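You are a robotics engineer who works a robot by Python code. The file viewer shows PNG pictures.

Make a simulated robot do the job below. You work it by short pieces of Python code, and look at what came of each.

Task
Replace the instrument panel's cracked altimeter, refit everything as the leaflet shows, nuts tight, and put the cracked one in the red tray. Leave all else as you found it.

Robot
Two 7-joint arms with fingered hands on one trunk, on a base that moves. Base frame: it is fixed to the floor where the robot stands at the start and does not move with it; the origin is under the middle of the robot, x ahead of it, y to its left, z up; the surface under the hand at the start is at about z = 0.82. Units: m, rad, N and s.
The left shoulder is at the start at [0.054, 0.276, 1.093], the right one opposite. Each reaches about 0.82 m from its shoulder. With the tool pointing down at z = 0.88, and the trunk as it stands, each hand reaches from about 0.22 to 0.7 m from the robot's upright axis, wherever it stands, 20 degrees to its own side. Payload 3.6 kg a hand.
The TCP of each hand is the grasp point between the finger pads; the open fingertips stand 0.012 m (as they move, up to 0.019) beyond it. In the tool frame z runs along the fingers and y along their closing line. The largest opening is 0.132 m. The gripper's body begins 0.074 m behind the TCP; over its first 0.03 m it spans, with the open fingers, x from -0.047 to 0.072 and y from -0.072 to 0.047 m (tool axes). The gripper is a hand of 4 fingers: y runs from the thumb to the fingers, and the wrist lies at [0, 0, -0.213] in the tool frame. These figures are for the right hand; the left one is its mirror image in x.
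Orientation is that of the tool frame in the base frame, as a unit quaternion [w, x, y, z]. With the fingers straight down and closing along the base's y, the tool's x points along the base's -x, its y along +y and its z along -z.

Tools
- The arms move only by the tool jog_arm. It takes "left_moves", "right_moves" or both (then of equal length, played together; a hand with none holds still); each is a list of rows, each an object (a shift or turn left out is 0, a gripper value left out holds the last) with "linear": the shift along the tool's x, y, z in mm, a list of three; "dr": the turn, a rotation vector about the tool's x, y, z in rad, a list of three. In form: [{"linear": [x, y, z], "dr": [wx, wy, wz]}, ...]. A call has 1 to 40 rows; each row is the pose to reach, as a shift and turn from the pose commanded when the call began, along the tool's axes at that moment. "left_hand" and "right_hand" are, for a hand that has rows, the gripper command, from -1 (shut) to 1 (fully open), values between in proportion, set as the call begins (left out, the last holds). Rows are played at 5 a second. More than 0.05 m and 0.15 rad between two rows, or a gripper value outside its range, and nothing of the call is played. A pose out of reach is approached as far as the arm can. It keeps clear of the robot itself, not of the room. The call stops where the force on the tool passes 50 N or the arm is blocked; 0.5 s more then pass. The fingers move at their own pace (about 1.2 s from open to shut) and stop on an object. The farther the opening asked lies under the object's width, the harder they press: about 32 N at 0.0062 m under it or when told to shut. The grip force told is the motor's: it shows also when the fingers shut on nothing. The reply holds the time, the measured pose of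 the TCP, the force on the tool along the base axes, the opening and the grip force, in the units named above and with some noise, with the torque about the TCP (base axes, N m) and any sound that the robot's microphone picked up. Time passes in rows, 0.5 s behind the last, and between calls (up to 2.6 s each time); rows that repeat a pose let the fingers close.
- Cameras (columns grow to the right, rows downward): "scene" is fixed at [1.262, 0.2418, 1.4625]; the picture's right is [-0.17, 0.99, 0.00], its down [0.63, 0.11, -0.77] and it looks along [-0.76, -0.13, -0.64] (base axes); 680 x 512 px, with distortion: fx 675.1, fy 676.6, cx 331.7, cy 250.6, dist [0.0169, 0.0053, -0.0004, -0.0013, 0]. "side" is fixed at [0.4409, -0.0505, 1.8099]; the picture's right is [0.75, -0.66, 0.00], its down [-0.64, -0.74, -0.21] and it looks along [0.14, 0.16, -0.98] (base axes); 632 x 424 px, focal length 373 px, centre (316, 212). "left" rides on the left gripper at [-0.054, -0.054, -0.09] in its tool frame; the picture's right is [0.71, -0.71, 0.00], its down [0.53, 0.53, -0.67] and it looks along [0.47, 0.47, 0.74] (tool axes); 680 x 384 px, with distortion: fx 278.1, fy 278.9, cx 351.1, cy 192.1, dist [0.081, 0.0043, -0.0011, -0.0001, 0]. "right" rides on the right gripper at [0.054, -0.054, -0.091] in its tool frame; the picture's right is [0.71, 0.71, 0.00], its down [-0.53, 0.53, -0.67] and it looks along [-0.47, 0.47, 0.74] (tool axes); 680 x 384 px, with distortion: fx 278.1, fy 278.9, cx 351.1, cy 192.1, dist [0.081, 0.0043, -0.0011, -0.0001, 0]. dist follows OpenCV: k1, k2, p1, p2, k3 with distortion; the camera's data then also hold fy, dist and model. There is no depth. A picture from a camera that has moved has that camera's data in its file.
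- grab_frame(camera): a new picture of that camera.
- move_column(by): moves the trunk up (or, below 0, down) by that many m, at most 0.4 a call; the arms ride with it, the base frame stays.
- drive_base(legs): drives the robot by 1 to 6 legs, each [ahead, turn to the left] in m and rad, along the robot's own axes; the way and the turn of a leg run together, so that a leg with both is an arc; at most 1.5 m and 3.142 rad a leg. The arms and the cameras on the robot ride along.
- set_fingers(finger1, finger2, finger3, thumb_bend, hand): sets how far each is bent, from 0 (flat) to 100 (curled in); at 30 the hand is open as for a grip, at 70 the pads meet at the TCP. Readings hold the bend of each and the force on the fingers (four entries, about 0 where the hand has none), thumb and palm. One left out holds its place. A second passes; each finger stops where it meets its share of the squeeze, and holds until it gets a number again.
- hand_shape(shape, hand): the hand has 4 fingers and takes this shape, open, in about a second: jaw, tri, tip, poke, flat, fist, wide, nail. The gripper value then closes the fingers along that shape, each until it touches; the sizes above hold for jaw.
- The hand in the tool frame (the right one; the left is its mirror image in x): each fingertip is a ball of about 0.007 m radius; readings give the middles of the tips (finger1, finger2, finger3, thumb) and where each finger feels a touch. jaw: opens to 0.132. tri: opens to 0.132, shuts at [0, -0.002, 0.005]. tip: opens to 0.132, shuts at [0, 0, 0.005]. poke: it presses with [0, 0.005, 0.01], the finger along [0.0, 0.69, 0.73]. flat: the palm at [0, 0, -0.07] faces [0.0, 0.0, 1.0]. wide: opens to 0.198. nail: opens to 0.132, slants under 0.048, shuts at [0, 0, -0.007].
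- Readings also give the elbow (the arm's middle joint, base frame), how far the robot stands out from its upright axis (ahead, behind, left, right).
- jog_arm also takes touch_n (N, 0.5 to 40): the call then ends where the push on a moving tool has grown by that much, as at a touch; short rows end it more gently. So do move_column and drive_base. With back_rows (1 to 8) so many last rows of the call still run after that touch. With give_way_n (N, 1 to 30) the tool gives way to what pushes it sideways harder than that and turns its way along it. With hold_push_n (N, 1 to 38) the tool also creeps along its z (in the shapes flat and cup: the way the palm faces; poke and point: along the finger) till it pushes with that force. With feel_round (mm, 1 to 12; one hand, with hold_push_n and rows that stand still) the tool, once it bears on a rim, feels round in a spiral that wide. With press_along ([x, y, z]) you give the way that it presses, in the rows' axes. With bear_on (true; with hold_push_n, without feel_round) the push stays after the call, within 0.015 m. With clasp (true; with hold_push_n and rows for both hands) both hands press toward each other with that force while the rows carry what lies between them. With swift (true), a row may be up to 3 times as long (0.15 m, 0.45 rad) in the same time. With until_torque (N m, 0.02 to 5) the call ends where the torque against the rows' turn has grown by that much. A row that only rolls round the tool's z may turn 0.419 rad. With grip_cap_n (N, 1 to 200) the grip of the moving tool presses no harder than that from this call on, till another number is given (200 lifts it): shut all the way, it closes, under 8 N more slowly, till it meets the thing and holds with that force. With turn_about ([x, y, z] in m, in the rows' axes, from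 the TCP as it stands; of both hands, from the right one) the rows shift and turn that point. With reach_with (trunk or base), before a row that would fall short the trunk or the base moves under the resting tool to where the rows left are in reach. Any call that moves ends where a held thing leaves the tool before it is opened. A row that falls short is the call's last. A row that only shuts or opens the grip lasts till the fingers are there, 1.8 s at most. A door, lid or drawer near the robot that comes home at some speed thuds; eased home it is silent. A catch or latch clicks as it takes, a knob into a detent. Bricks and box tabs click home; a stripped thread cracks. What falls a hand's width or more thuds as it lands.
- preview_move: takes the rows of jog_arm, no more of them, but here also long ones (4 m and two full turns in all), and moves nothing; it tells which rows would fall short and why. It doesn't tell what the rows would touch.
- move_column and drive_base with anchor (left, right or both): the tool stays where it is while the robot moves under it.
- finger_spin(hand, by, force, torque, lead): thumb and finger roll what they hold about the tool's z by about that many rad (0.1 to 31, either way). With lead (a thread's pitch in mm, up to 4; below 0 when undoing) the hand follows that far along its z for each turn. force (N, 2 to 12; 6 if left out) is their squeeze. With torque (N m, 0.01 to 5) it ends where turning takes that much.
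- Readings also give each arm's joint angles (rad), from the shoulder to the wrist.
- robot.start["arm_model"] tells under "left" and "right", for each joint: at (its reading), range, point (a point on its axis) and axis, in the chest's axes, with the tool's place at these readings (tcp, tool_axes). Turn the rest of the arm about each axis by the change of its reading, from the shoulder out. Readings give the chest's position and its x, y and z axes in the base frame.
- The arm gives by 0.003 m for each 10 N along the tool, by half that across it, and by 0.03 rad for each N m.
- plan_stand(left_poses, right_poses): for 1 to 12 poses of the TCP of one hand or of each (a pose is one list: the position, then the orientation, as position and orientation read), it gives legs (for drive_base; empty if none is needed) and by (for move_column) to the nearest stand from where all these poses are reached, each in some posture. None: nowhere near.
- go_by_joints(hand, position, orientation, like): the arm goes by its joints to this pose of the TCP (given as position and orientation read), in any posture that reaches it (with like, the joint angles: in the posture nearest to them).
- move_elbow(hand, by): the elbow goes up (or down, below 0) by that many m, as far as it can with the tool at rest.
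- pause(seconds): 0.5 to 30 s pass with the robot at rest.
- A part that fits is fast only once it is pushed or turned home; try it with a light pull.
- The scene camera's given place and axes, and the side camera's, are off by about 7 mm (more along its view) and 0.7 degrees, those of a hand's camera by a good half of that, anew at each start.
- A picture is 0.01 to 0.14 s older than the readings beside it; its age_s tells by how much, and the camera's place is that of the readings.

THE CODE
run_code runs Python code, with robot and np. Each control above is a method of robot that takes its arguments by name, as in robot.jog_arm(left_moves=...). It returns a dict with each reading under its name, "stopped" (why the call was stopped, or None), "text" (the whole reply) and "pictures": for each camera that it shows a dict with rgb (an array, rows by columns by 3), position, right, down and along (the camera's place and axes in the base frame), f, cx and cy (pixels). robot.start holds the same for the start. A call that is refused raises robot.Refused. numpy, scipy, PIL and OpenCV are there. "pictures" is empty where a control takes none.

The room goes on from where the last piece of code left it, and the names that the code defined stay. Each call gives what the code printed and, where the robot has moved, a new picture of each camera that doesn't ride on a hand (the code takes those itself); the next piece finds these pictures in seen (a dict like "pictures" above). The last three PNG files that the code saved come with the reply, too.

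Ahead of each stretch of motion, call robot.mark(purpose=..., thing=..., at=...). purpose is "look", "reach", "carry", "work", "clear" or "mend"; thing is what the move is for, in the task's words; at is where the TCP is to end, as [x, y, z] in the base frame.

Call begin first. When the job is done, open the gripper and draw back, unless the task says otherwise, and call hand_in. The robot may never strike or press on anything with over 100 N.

Request:
begin()

```text
The code runs in /workdir/runs/start0.
t: 0.0
left_position: [0.4662, 0.2183, 1.0811]
left_orientation: [-0.001, 0.0, 1.0, 0.0]
left_wrist_force: [0.0, 0.0, 0.8]
left_wrist_torque: [0.01, 0.01, 0.02]
left_grip_width: 0.132
left_grip_force: 0.2
left_shape: jaw
left_bend: [30.0, 30.0, 30.0, 30.0]
left_finger forces: [0.0, 0.0, 0.1, 0.1, 0.1, 0.0]
left_fingertips: [[-0.073, 0.0003, 0.0054], [-0.0003, 0.0733, 0.0052], [0.0728, -0.0001, 0.0054], [-0.0001, -0.0731, 0.0053]]
left_joint angles: [1.655, 0.967, -0.887, 1.602, -1.337, 2.011, -0.492]
left_elbow: [0.3163, 0.432, 1.1671]
right_position: [0.5171, -0.2168, 0.9981]
right_orientation: [-0.002, 0.001, 1.0, -0.001]
right_wrist_force: [-0.6, 0.1, -0.8]
right_wrist_torque: [-0.01, 0.04, 0.02]
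right_grip_width: 0.1321
right_grip_force: 0.0
right_shape: jaw
right_bend: [30.0, 30.0, 30.0, 30.0]
right_finger forces: [0.1, 0.0, 0.0, 0.0, 0.0, 0.0]
right_fingertips: [[0.0721, 0.0001, 0.0044], [0.0009, 0.0722, 0.0054], [-0.0721, -0.0004, 0.0051], [-0.0005, -0.0727, 0.0048]]
right_joint angles: [1.433, 0.808, -0.768, 1.489, 1.503, -2.011, -0.628]
right_elbow: [0.3336, -0.4108, 1.0928]
trunk travel left (down, up): [-0.35, 0.326]
robot x, y, heading: [0.0025, -0.0071, -0.005]
stands out: [0.596, 0.25, 0.506, 0.488]
chest position: [0.0144, 0.0002, 1.0744]
chest axes: [[0.998, 0.0, -0.0636], [0.0, 1.0, 0.0], [0.0636, 0.0, 0.998]]
at 0 s; pictures: scene, side
```

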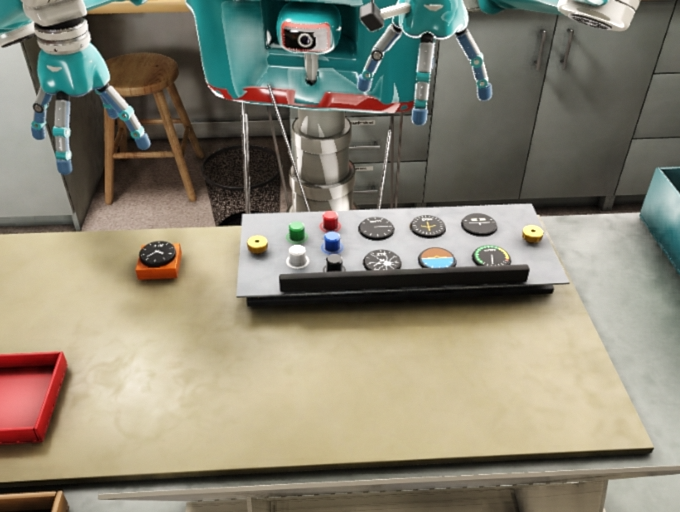

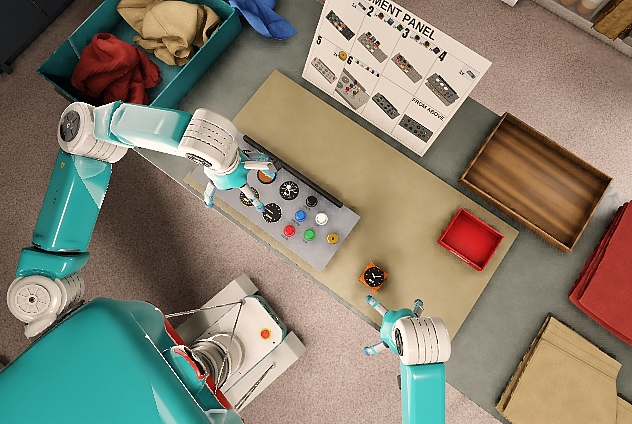

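```python
import cv2, json
from PIL import Image
print(robot.start.keys())
def save(name, rgb, crop=None, s=1):
    im=Image.fromarray(np.asarray(rgb).astype(np.uint8))
    if crop: im=im.crop(crop)
    if s!=1: im=im.resize((int(im.width*s),int(im.height*s)),Image.LANCZOS)
    im.save(name)
P=robot.start['pictures']
for k,v in P.items(): print(k,{a:b for a,b in v.items() if a!='rgb'})
l=robot.grab_frame(camera='left'); r=robot.grab_frame(camera='right')
print(l.keys())
L=l['pictures']['left'];R=r['pictures']['right']
for v in (L,R): print({a:b for a,b in v.items() if a!='rgb'})
save('l.png',L['rgb'],s=2); save('r.png',R['rgb'],s=2)
save('s.png',P['side']['rgb'],(290,0,500,170),6)
print(robot.start['arm_model'])
```

```text
dict_keys(['stopped', 'text', 't', 'left_position', 'left_orientation', 'left_wrist_force', 'left_wrist_torque', 'left_grip_width', 'left_grip_force', 'left_shape', 'left_bend', 'left_finger forces', 'left_fingertips', 'left_joint angles', 'left_elbow', 'right_position', 'right_orientation', 'right_wrist_force', 'right_wrist_torque', 'right_grip_width', 'right_grip_force', 'right_shape', 'right_bend', 'right_finger forces', 'right_fingertips', 'right_joint angles', 'right_elbow', 'trunk travel left (down, up)', 'robot x, y, heading', 'stands out', 'chest position', 'chest axes', 'pictures', 'arm_model'])
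scene {'position': array([1.262 , 0.2418, 1.4625]), 'right': array([-0.1703,  0.9854,  0.    ]), 'down': array([ 0.6299,  0.1089, -0.769 ]), 'along': array([-0.7578, -0.131 , -0.6393]), 'f': 675.1, 'cx': 331.7, 'cy': 250.6, 'fy': 676.6, 'dist': array([ 0.0169,  0.0053, -0.0004, -0.0013,  0.    ]), 'model': 'radial', 'age_s': 0.108}
right {'position': array([ 0.4609, -0.2699,  1.0889]), 'right': array([-0.7076,  0.7066, -0.    ]), 'down': array([0.5267, 0.5275, 0.6666]), 'along': array([ 0.471 ,  0.4717, -0.7454]), 'f': 278.1, 'cx': 351.1, 'cy': 192.1, 'fy': 278.9, 'dist': array([ 0.081 ,  0.0043, -0.0011, -0.0001,  0.    ]), 'model': 'radial', 'age_s': 0.031}
left {'position': array([0.5191, 0.1642, 1.1705]), 'right': array([-7.076e-01, -7.067e-01,  1.000e-04]), 'down': array([-0.5253,  0.5261,  0.6688]), 'along': array([-0.4726,  0.4732, -0.7434]), 'f': 278.1, 'cx': 351.1, 'cy': 192.1, 'fy': 278.9, 'dist': array([ 0.081 ,  0.0043, -0.0011, -0.0001,  0.    ]), 'model': 'radial', 'age_s': 0.027}
side {'position': array([ 0.4409, -0.0505,  1.8099]), 'right': array([ 0.7532, -0.6578,  0.    ]), 'down': array([-0.643 , -0.7363, -0.2107]), 'along': array([ 0.1386,  0.1587, -0.9775]), 'f': 373.2, 'cx': 316.0, 'cy': 212.0, 'age_s': 0.069}
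dict_keys(['stopped', 'text', 'taken', 'pictures'])
{'position': array([0.5191, 0.1642, 1.1705]), 'right': array([-7.076e-01, -7.067e-01,  1.000e-04]), 'down': array([-0.5253,  0.5261,  0.6688]), 'along': array([-0.4726,  0.4732, -0.7434]), 'f': 278.1, 'cx': 351.1, 'cy': 192.1, 'fy': 278.9, 'dist': array([ 0.081 ,  0.0043, -0.0011, -0.0001,  0.    ]), 'model': 'radial', 'age_s': 0.027}
{'position': array([ 0.4609, -0.2699,  1.0889]), 'right': array([-0.7076,  0.7066, -0.    ]), 'down': array([0.5267, 0.5275, 0.6666]), 'along': array([ 0.471 ,  0.4717, -0.7454]), 'f': 278.1, 'cx': 351.1, 'cy': 192.1, 'fy': 278.9, 'dist': array([ 0.081 ,  0.0043, -0.0011, -0.0001,  0.    ]), 'model': 'radial', 'age_s': 0.031}
{'left': {'at': [1.65457, 0.96691, -0.8868, 1.60204, -1.3371, 2.01079, -0.49236], 'range': [[-1.15192, 2.96706], [-0.40143, 2.56563], [-2.56563, 2.56563], [0.03491, 2.51327], [-2.86234, 2.86234], [-2.00713, 2.00713], [-3.00197, 3.00197]], 'point': [[0.0188, 0.2146, 0.0014], [0.0388, 0.2762, 0.0223], [0.112, 0.3297, 0.0453], [0.2953, 0.4318, 0.1126], [0.3554, 0.3742, 0.1619], [0.4337, 0.2181, 0.2505], [0.4372, 0.2181, 0.1956]], 'axis': [[0.0003, -0.9553, -0.2955], [-0.0846, -0.2945, 0.9519], [-0.7827, -0.5716, -0.2464], [0.4552, -0.2557, -0.8529], [-0.3998, 0.7972, -0.4524], [0.8794, 0.4728, 0.056], [-0.0636, 0.0001, 0.998]], 'slides': [False, False, False, False, False, False, False], 'tcp': [0.4472, 0.2181, 0.038], 'tool_axes': [[-0.998, -0.0001, -0.0636], [-0.0001, 1.0, -0.0001], [0.0636, -0.0001, -0.998]]}, 'right': {'at': [1.43257, 0.80791, -0.7676, 1.48824, 1.50325, -2.01079, -0.62762], 'range': [[-1.15192, 2.96706], [-0.40143, 2.56563], [-2.56563, 2.56563], [0.03491, 2.51327], [-2.86234, 2.86234], [-2.00713, 2.00713], [-3.00197, 3.00197]], 'point': [[0.0188, -0.2146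, 0.0014], [0.0386, -0.2775, 0.018], [0.1196, -0.3243, 0.0208], [0.3213, -0.4109, 0.0406], [0.3918, -0.3598, 0.0826], [0.4903, -0.2163, 0.1724], [0.4938, -0.2163, 0.1175]], 'axis': [[-0.0003, -0.9553, 0.2955], [-0.1367, -0.2927, -0.9464], [0.8654, -0.5002, 0.0296], [-0.2519, -0.3832, 0.8887], [0.5031, 0.7326, 0.4585], [0.8079, -0.5871, 0.0517], [0.0635, -0.0006, -0.998]], 'slides': [False, False, False, False, False, False, False], 'tcp': [0.5038, -0.2164, -0.04], 'tool_axes': [[-0.998, -0.0002, -0.0635], [-0.0001, 1.0, -0.0006], [0.0635, -0.0006, -0.998]]}}
at 0 s; pictures: l.png, r.png, s.png
```

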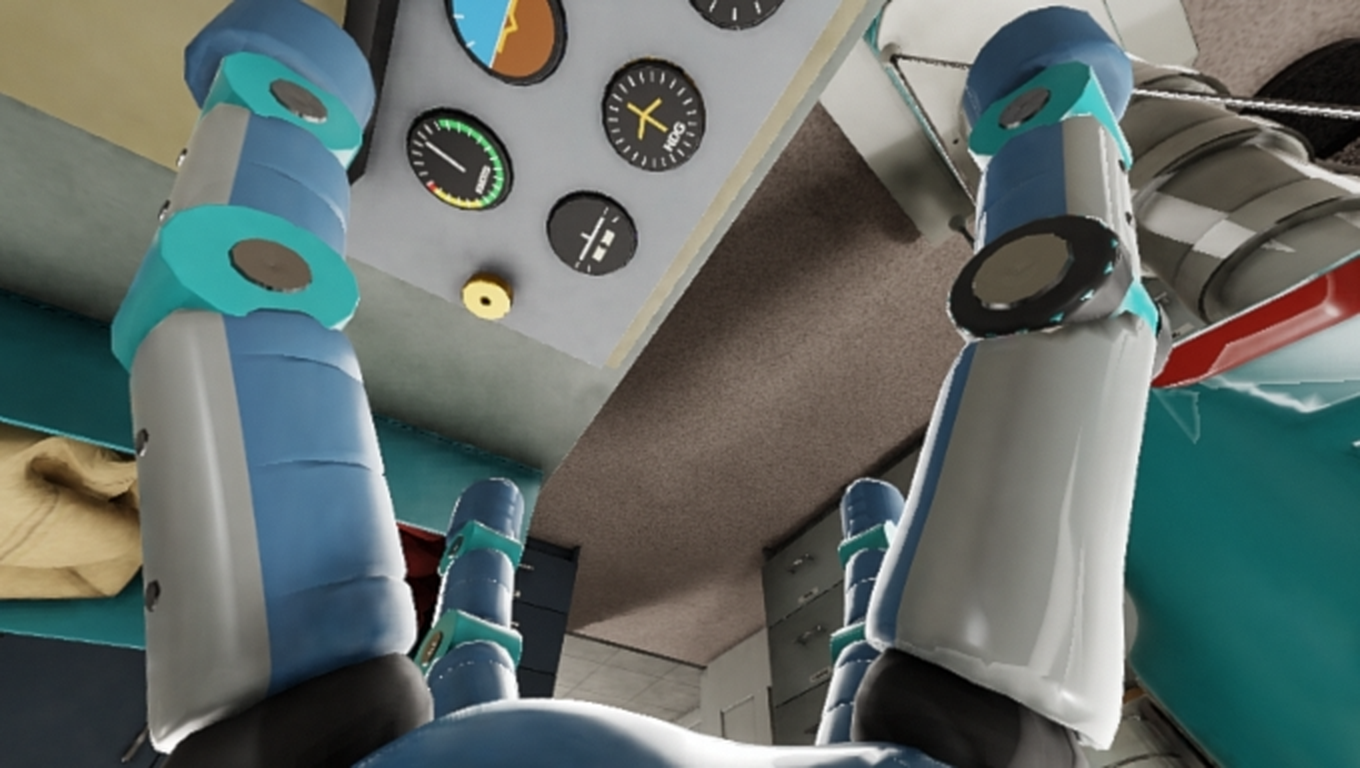

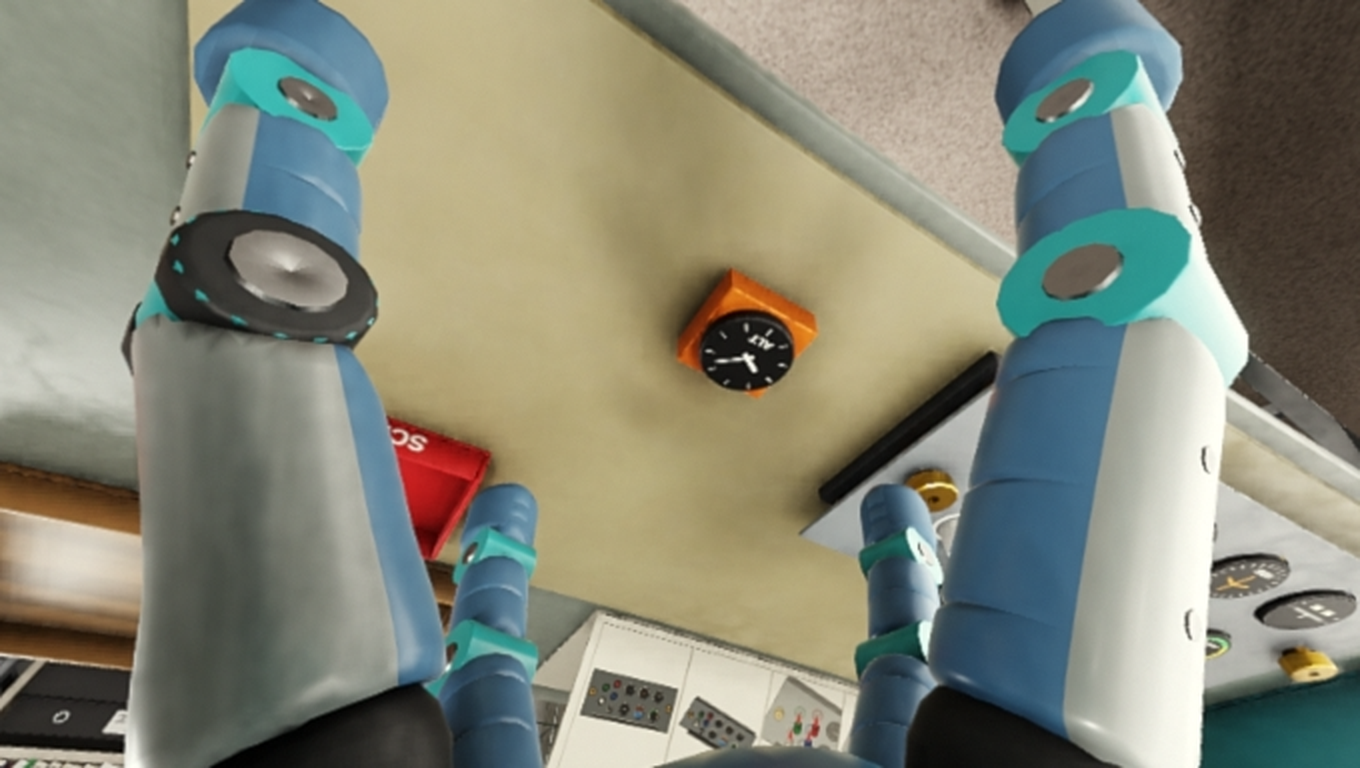

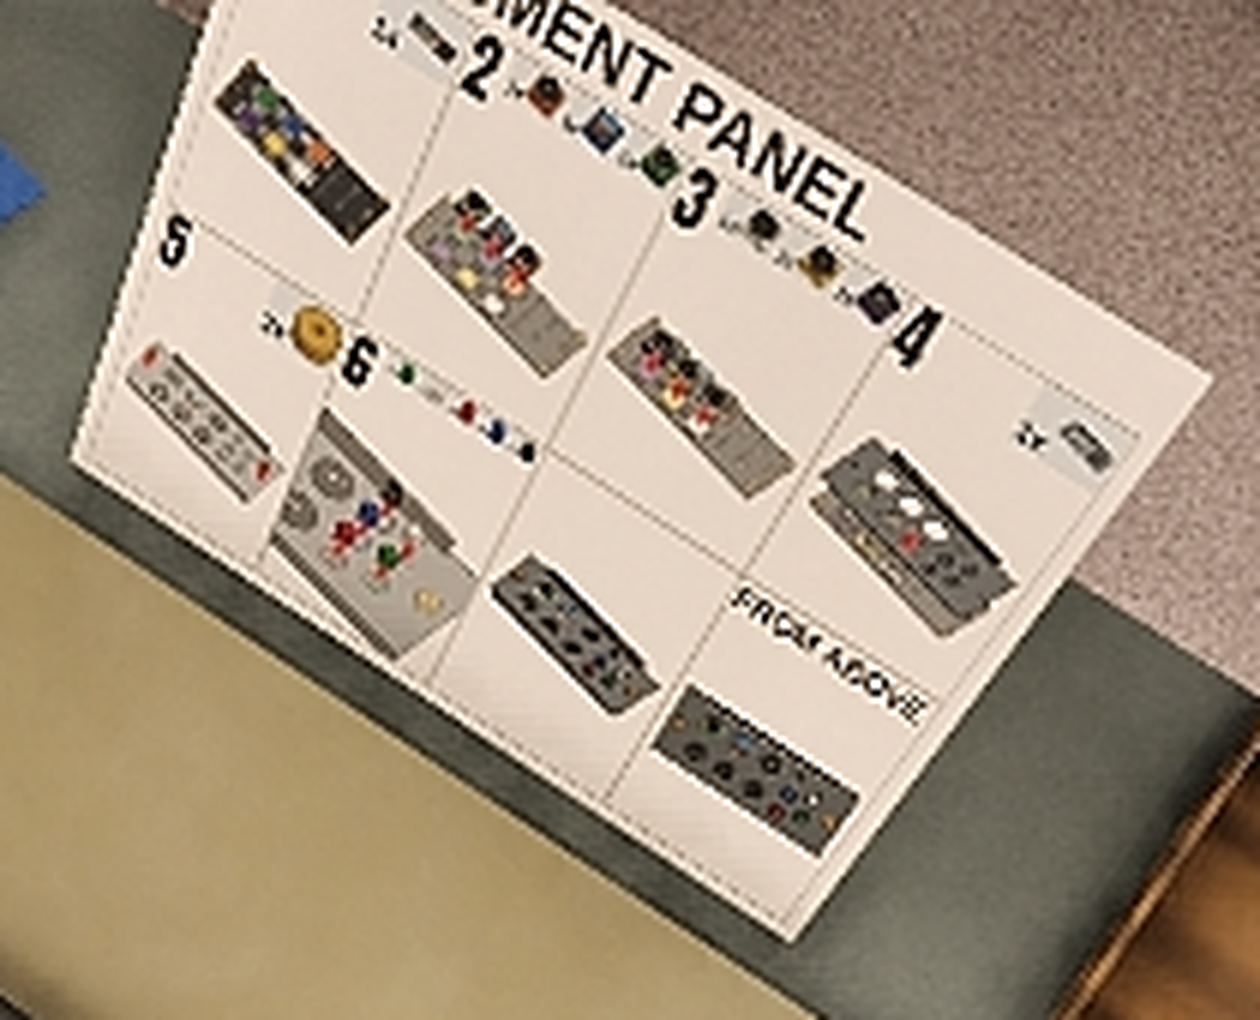

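```python
def grab(cam,n=1):
    fr=[robot.grab_frame(camera=cam)['pictures'][cam] for i in range(n)]
    p=dict(fr[-1]); p['rgb']=np.mean([f['rgb'].astype(float) for f in fr],0).round().astype(np.uint8)
    return p
SC0=grab('scene',8); SD0=grab('side',8)
save('a.png',SC0['rgb'],(225,185,585,325),4)
save('b.png',SD0['rgb'],(190,120,410,300),6)
R0=grab('right',6); L0=grab('left',6)
save('c.png',R0['rgb'],(250,290,450,384),6)
print(robot.grab_frame(camera='side')['text'])
```

```text
taken
at 0 s; pictures: a.png, b.png, c.png
```

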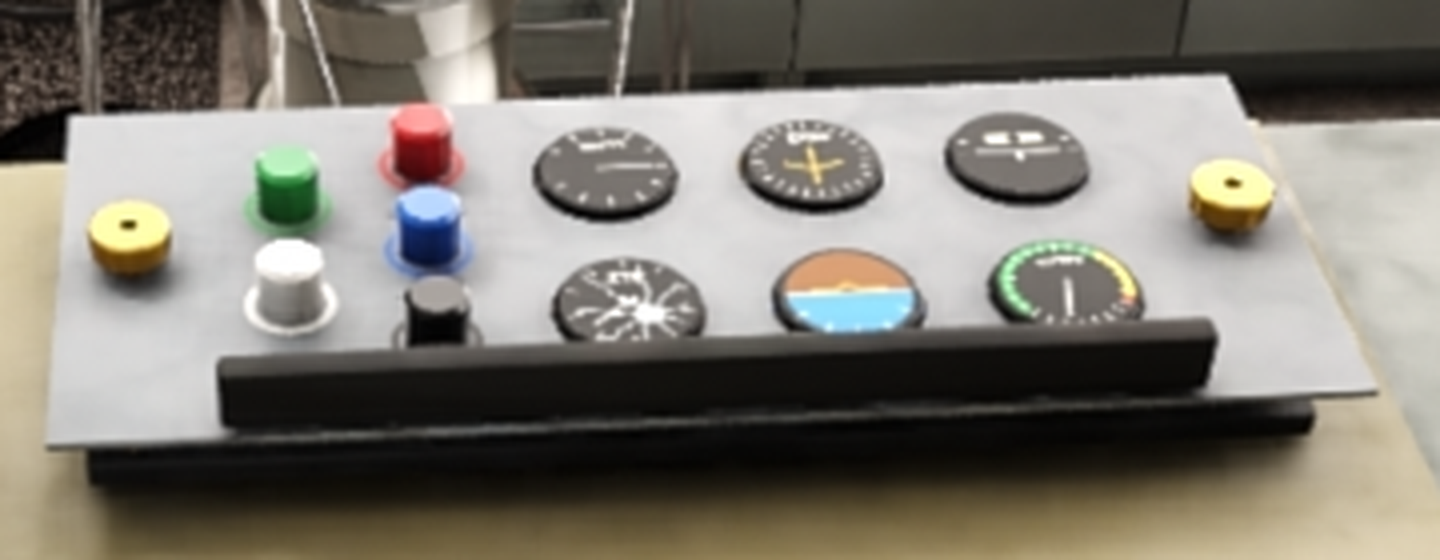

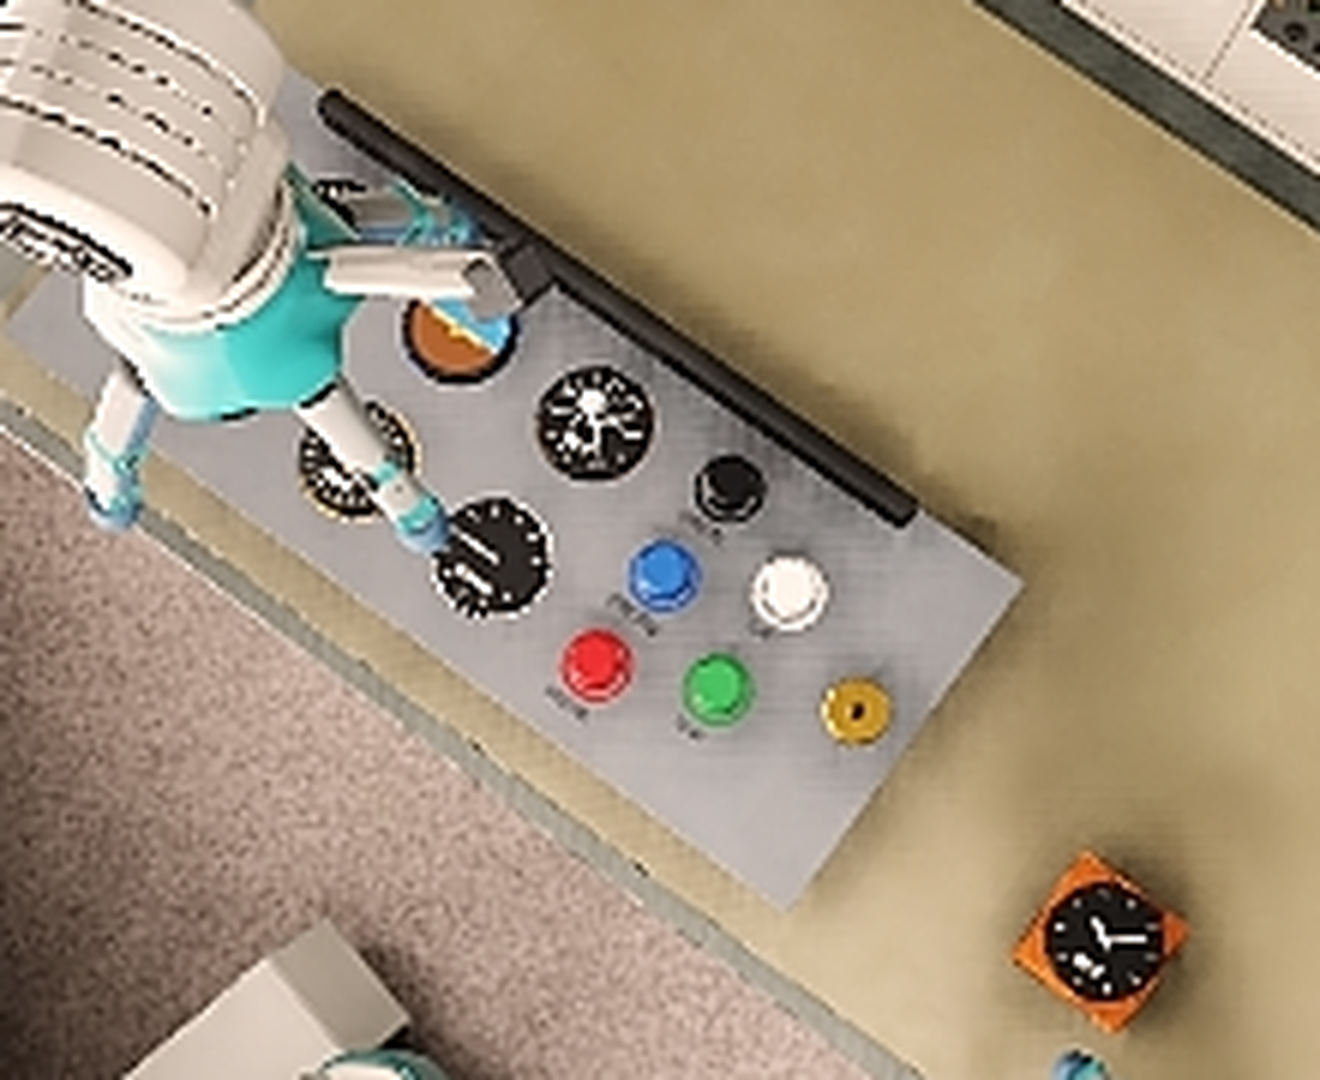

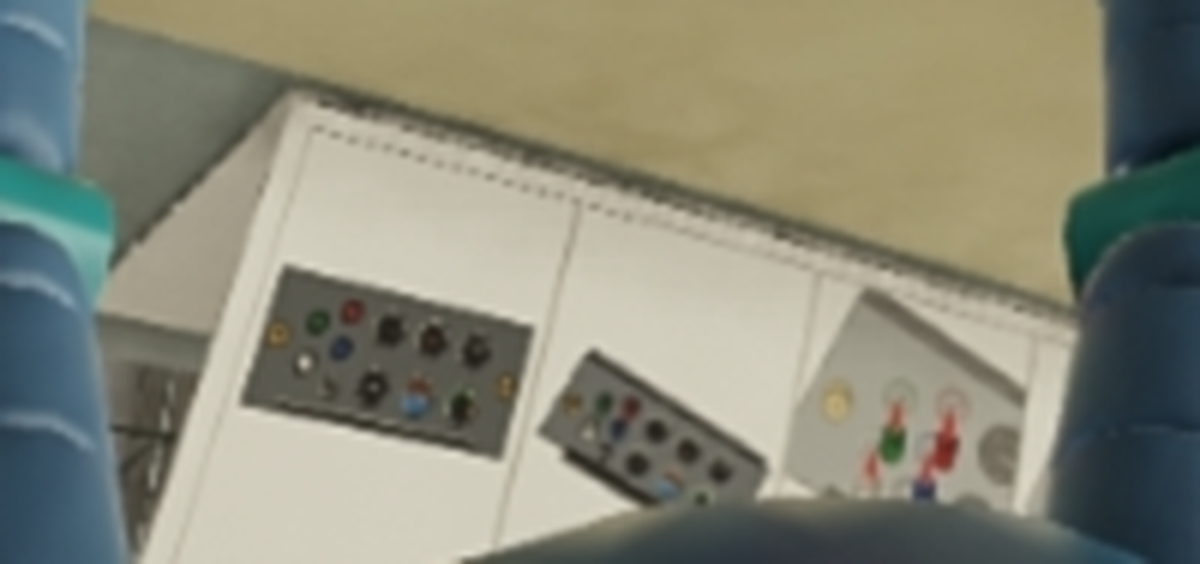

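```python
from scipy.spatial.transform import Rotation as Rot
from scipy.optimize import least_squares
np.set_printoptions(precision=4,suppress=True,linewidth=150)
def Kd(p):
    K=np.array([[p['f'],0,p['cx']],[0,p.get('fy',p['f']),p['cy']],[0,0,1.]]); d=np.array(p.get('dist',np.zeros(5)),float)
    return K,d
def Rc(p):
    M=np.array([p['right'],p['down'],p['along']]).T
    U,S,Vt=np.linalg.svd(M); return U@Vt
def ray(p,uv):
    K,d=Kd(p); n=cv2.undistortPointsIter(np.array([[uv]],float),K,d,None,None,(3,50,1e-9))[0,0]
    v=Rc(p)@np.array([n[0],n[1],1]); return np.array(p['position']),v/np.linalg.norm(v)
def proj(p,X):
    K,d=Kd(p); X=np.atleast_2d(X); c=(X-p['position'])@Rc(p)
    return cv2.projectPoints(c.astype(float),np.zeros(3),np.zeros(3),K,d)[0][:,0].squeeze()
def onz(p,uv,z):
    o,v=ray(p,uv); return o+v*(z-o[2])/v[2]
def tri(obs):
    A=np.zeros((3,3));b=np.zeros(3);rs=[ray(p,uv) for p,uv in obs]
    for o,v in rs:
        M=np.eye(3)-np.outer(v,v);A+=M;b+=M@o
    X=np.linalg.solve(A,b)
    return X,[round(float(np.linalg.norm(np.cross(X-o,v)))*1000,1) for o,v in rs]
def uc(o,s): return lambda x,y:(o[0]+x/s-.5,o[1]+y/s-.5)
a=uc((225,185),4); b=uc((190,120),6); f2=uc((0,0),2)
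pts={'nutR':[(SC0,a(129,225)),(SD0,b(856,711))],
'green':[(SC0,a(287,163)),(SD0,b(717,686))],
'red':[(SC0,a(422,120)),(SD0,b(597,663))],
'blue':[(SC0,a(429,202)),(SD0,b(665,572))],
'white':[(SC0,a(289,257)),(SD0,b(790,591))],
'black':[(SC0,a(437,294)),(SD0,b(730,485))],
'c_nr':[(SC0,a(70,116)),(SD0,b(787,911))],
'c_fr':[(SC0,a(46,446)),(SD0,b(1025,583)),(R0,f2(800,534))],
'c_nl':[(SC0,a(1226,74)),(SD0,b(3,328)),(L0,f2(606,368))],
'nutL':[(SC0,a(1234,183)),(L0,f2(486,300))],
'alt':[(SC0,a(630,310)),(SD0,b(596,422))],
'new':[(SC0,(157,252)),(SD0,b(1105,940)),(R0,f2(748,357))],
'barR':[(SC0,a(219,360)),(SD0,b(912,515))],
'barL':[(SC0,a(1214,322)),(SD0,b(325,100))],
'hdg':[(SC0,a(813,163)),(L0,f2(653,114))],
'turn':[(SC0,a(1018,154)),(L0,f2(591,234))],
'asi':[(SC0,a(1066,281)),(L0,f2(459,160))],
}
for k,o in pts.items(): print(k,*tri(o))
save('a.png',SC0['rgb'],(0,215,230,460),5)
save('b.png',SD0['rgb'],(330,170,560,360),5)
```

```text
nutR [0.5614 0.0197 0.8756] [4.3, 4.3]
green [0.5235 0.0666 0.8799] [3.3, 3.3]
red [0.4914 0.1082 0.8804] [2.1, 2.1]
blue [0.5383 0.1189 0.8809] [2.1, 2.1]
white [0.5734 0.0775 0.879 ] [2.8, 2.8]
black [0.5843 0.1297 0.8792] [2.2, 2.2]
c_nr [ 0.4854 -0.0235  0.8613] [4.6, 4.6]
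c_fr [0.6555 0.0169 0.8621] [6.1, 2.5, 4.1]
c_nl [0.3886 0.398  0.8641] [1.2, 3.0, 3.3]
nutL [0.4775 0.3934 0.8789] [0.7, 0.7]
alt [0.5613 0.1928 0.8621] [2.5, 2.5]
new [ 0.5796 -0.1198  0.8518] [6.5, 4.1, 2.5]
barR [0.6335 0.0675 0.8836] [2.8, 2.8]
barL [0.5629 0.3807 0.8851] [0.0, 0.0]
hdg [0.473  0.2466 0.8645] [0.3, 0.3]
turn [0.4564 0.3201 0.8658] [0.2, 0.2]
asi [0.5296 0.3357 0.8682] [0.5, 0.5]
at 0 s; pictures: a.png, b.png
```

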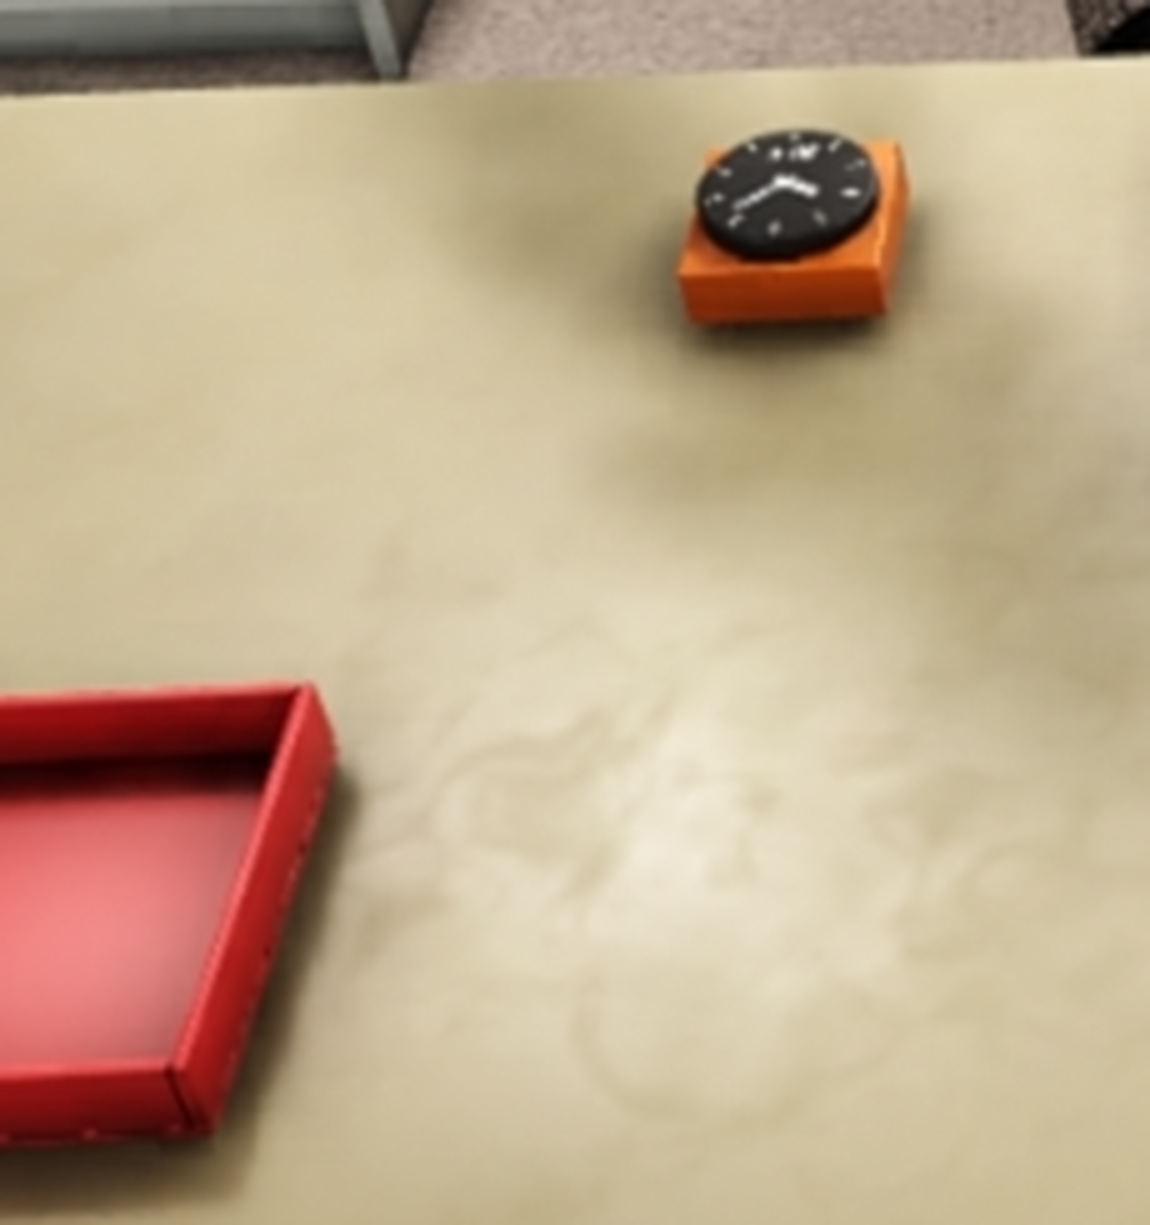

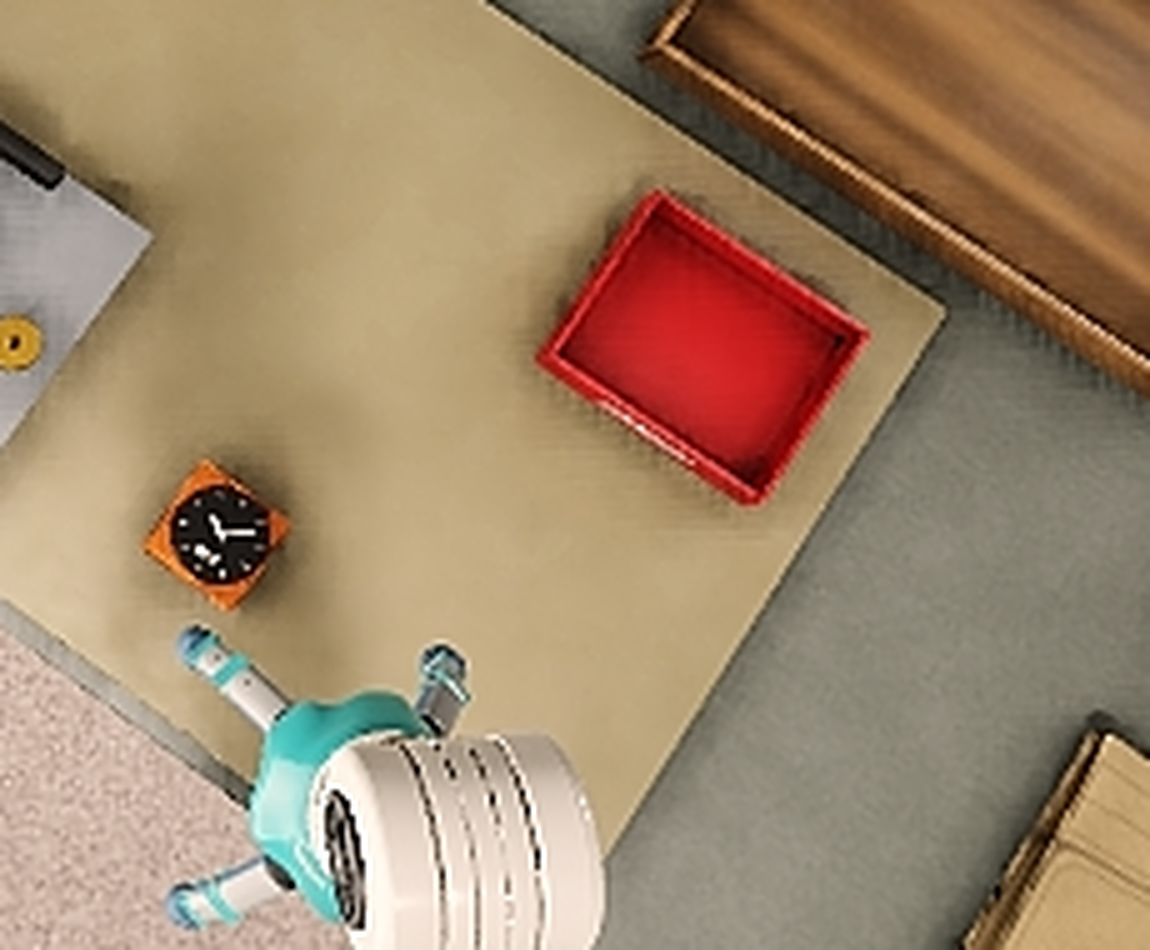

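```python
def ortho(p,z,x0,x1,y0,y1,res,name=None,grid=None):
    xs=np.arange(x1,x0,-res); ys=np.arange(y1,y0,-res)
    X,Y=np.meshgrid(xs,ys,indexing='ij'); W=np.stack([X,Y,np.full_like(X,z)],-1).reshape(-1,3)
    uv=proj(p,W).reshape(len(xs),len(ys),2).astype(np.float32)
    im=cv2.remap(p['rgb'],uv[...,0],uv[...,1],cv2.INTER_CUBIC)
    if grid:
        for x in np.arange(np.ceil(x0/grid)*grid,x1,grid):
            r=int(round((x1-x)/res)); cv2.line(im,(0,r),(im.shape[1],r),(0,255,255),1); cv2.putText(im,'%.2f'%x,(2,r-2),0,.45,(255,255,0),1)
        for y in np.arange(np.ceil(y0/grid)*grid,y1,grid):
            c=int(round((y1-y)/res)); cv2.line(im,(c,0),(c,im.shape[0]),(0,255,255),1); cv2.putText(im,'%.2f'%y,(c+2,12),0,.45,(255,255,0),1)
    if name: save(name,im)
    return im
ortho(SD0,0.822,0.0,1.15,-0.6,0.75,0.001,'a.png',0.1)
# leaflet
c=uc((290,0),6)
src=np.array([c(72,458),c(791,942),c(1213,375)],float)
for s_ in src[:2]: print(onz(SD0,s_,0.82))
q=np.float32([c(72,458),c(791,942),c(1213,375),c(295,-245)])
H=cv2.getPerspectiveTransform(q,np.float32([[0,900],[1300,900],[1300,0],[0,0]]))
save('b.png',cv2.warpPerspective(SD0['rgb'],H,(1300,900),flags=cv2.INTER_CUBIC))
ortho(SD0,0.30,-0.3,0.7,-0.5,0.5,0.001,'c.png',0.1)
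def quat(yaw): # tool down, tool x=-X, y=+Y turned by yaw about base z
    q=(Rot.from_euler('z',yaw)*Rot.from_quat([0,1,0,0])).as_quat(); return [q[3],q[0],q[1],q[2]]
def pose(p,yaw): return list(p)+quat(yaw)
y0=np.radians(13)
print(robot.plan_stand(right_poses=[pose([0.56,0.19,0.85],y0),pose([0.80,-0.28,0.85],y0),pose([0.80,-0.28,0.92],y0),pose([0.58,-0.12,0.84],0)],left_poses=[pose([0.477,0.393,0.87],y0),pose([0.598,0.224,0.87],y0),pose([0.598,0.224,0.97],y0)]))
```

```text
[0.8189 0.4473 0.82  ]
[0.9083 0.0359 0.82  ]
{'stopped': None, 'text': 'legs: [[0.0, 0.321], [0.2372, 0.0], [0.0, -0.059]]\nby: 0.0', 'legs': [[0.0, 0.321], [0.2372, 0.0], [0.0, -0.059]], 'by': 0.0, 'pictures': {}}
at 0 s; pictures: scene, side, a.png, b.png, c.png
```

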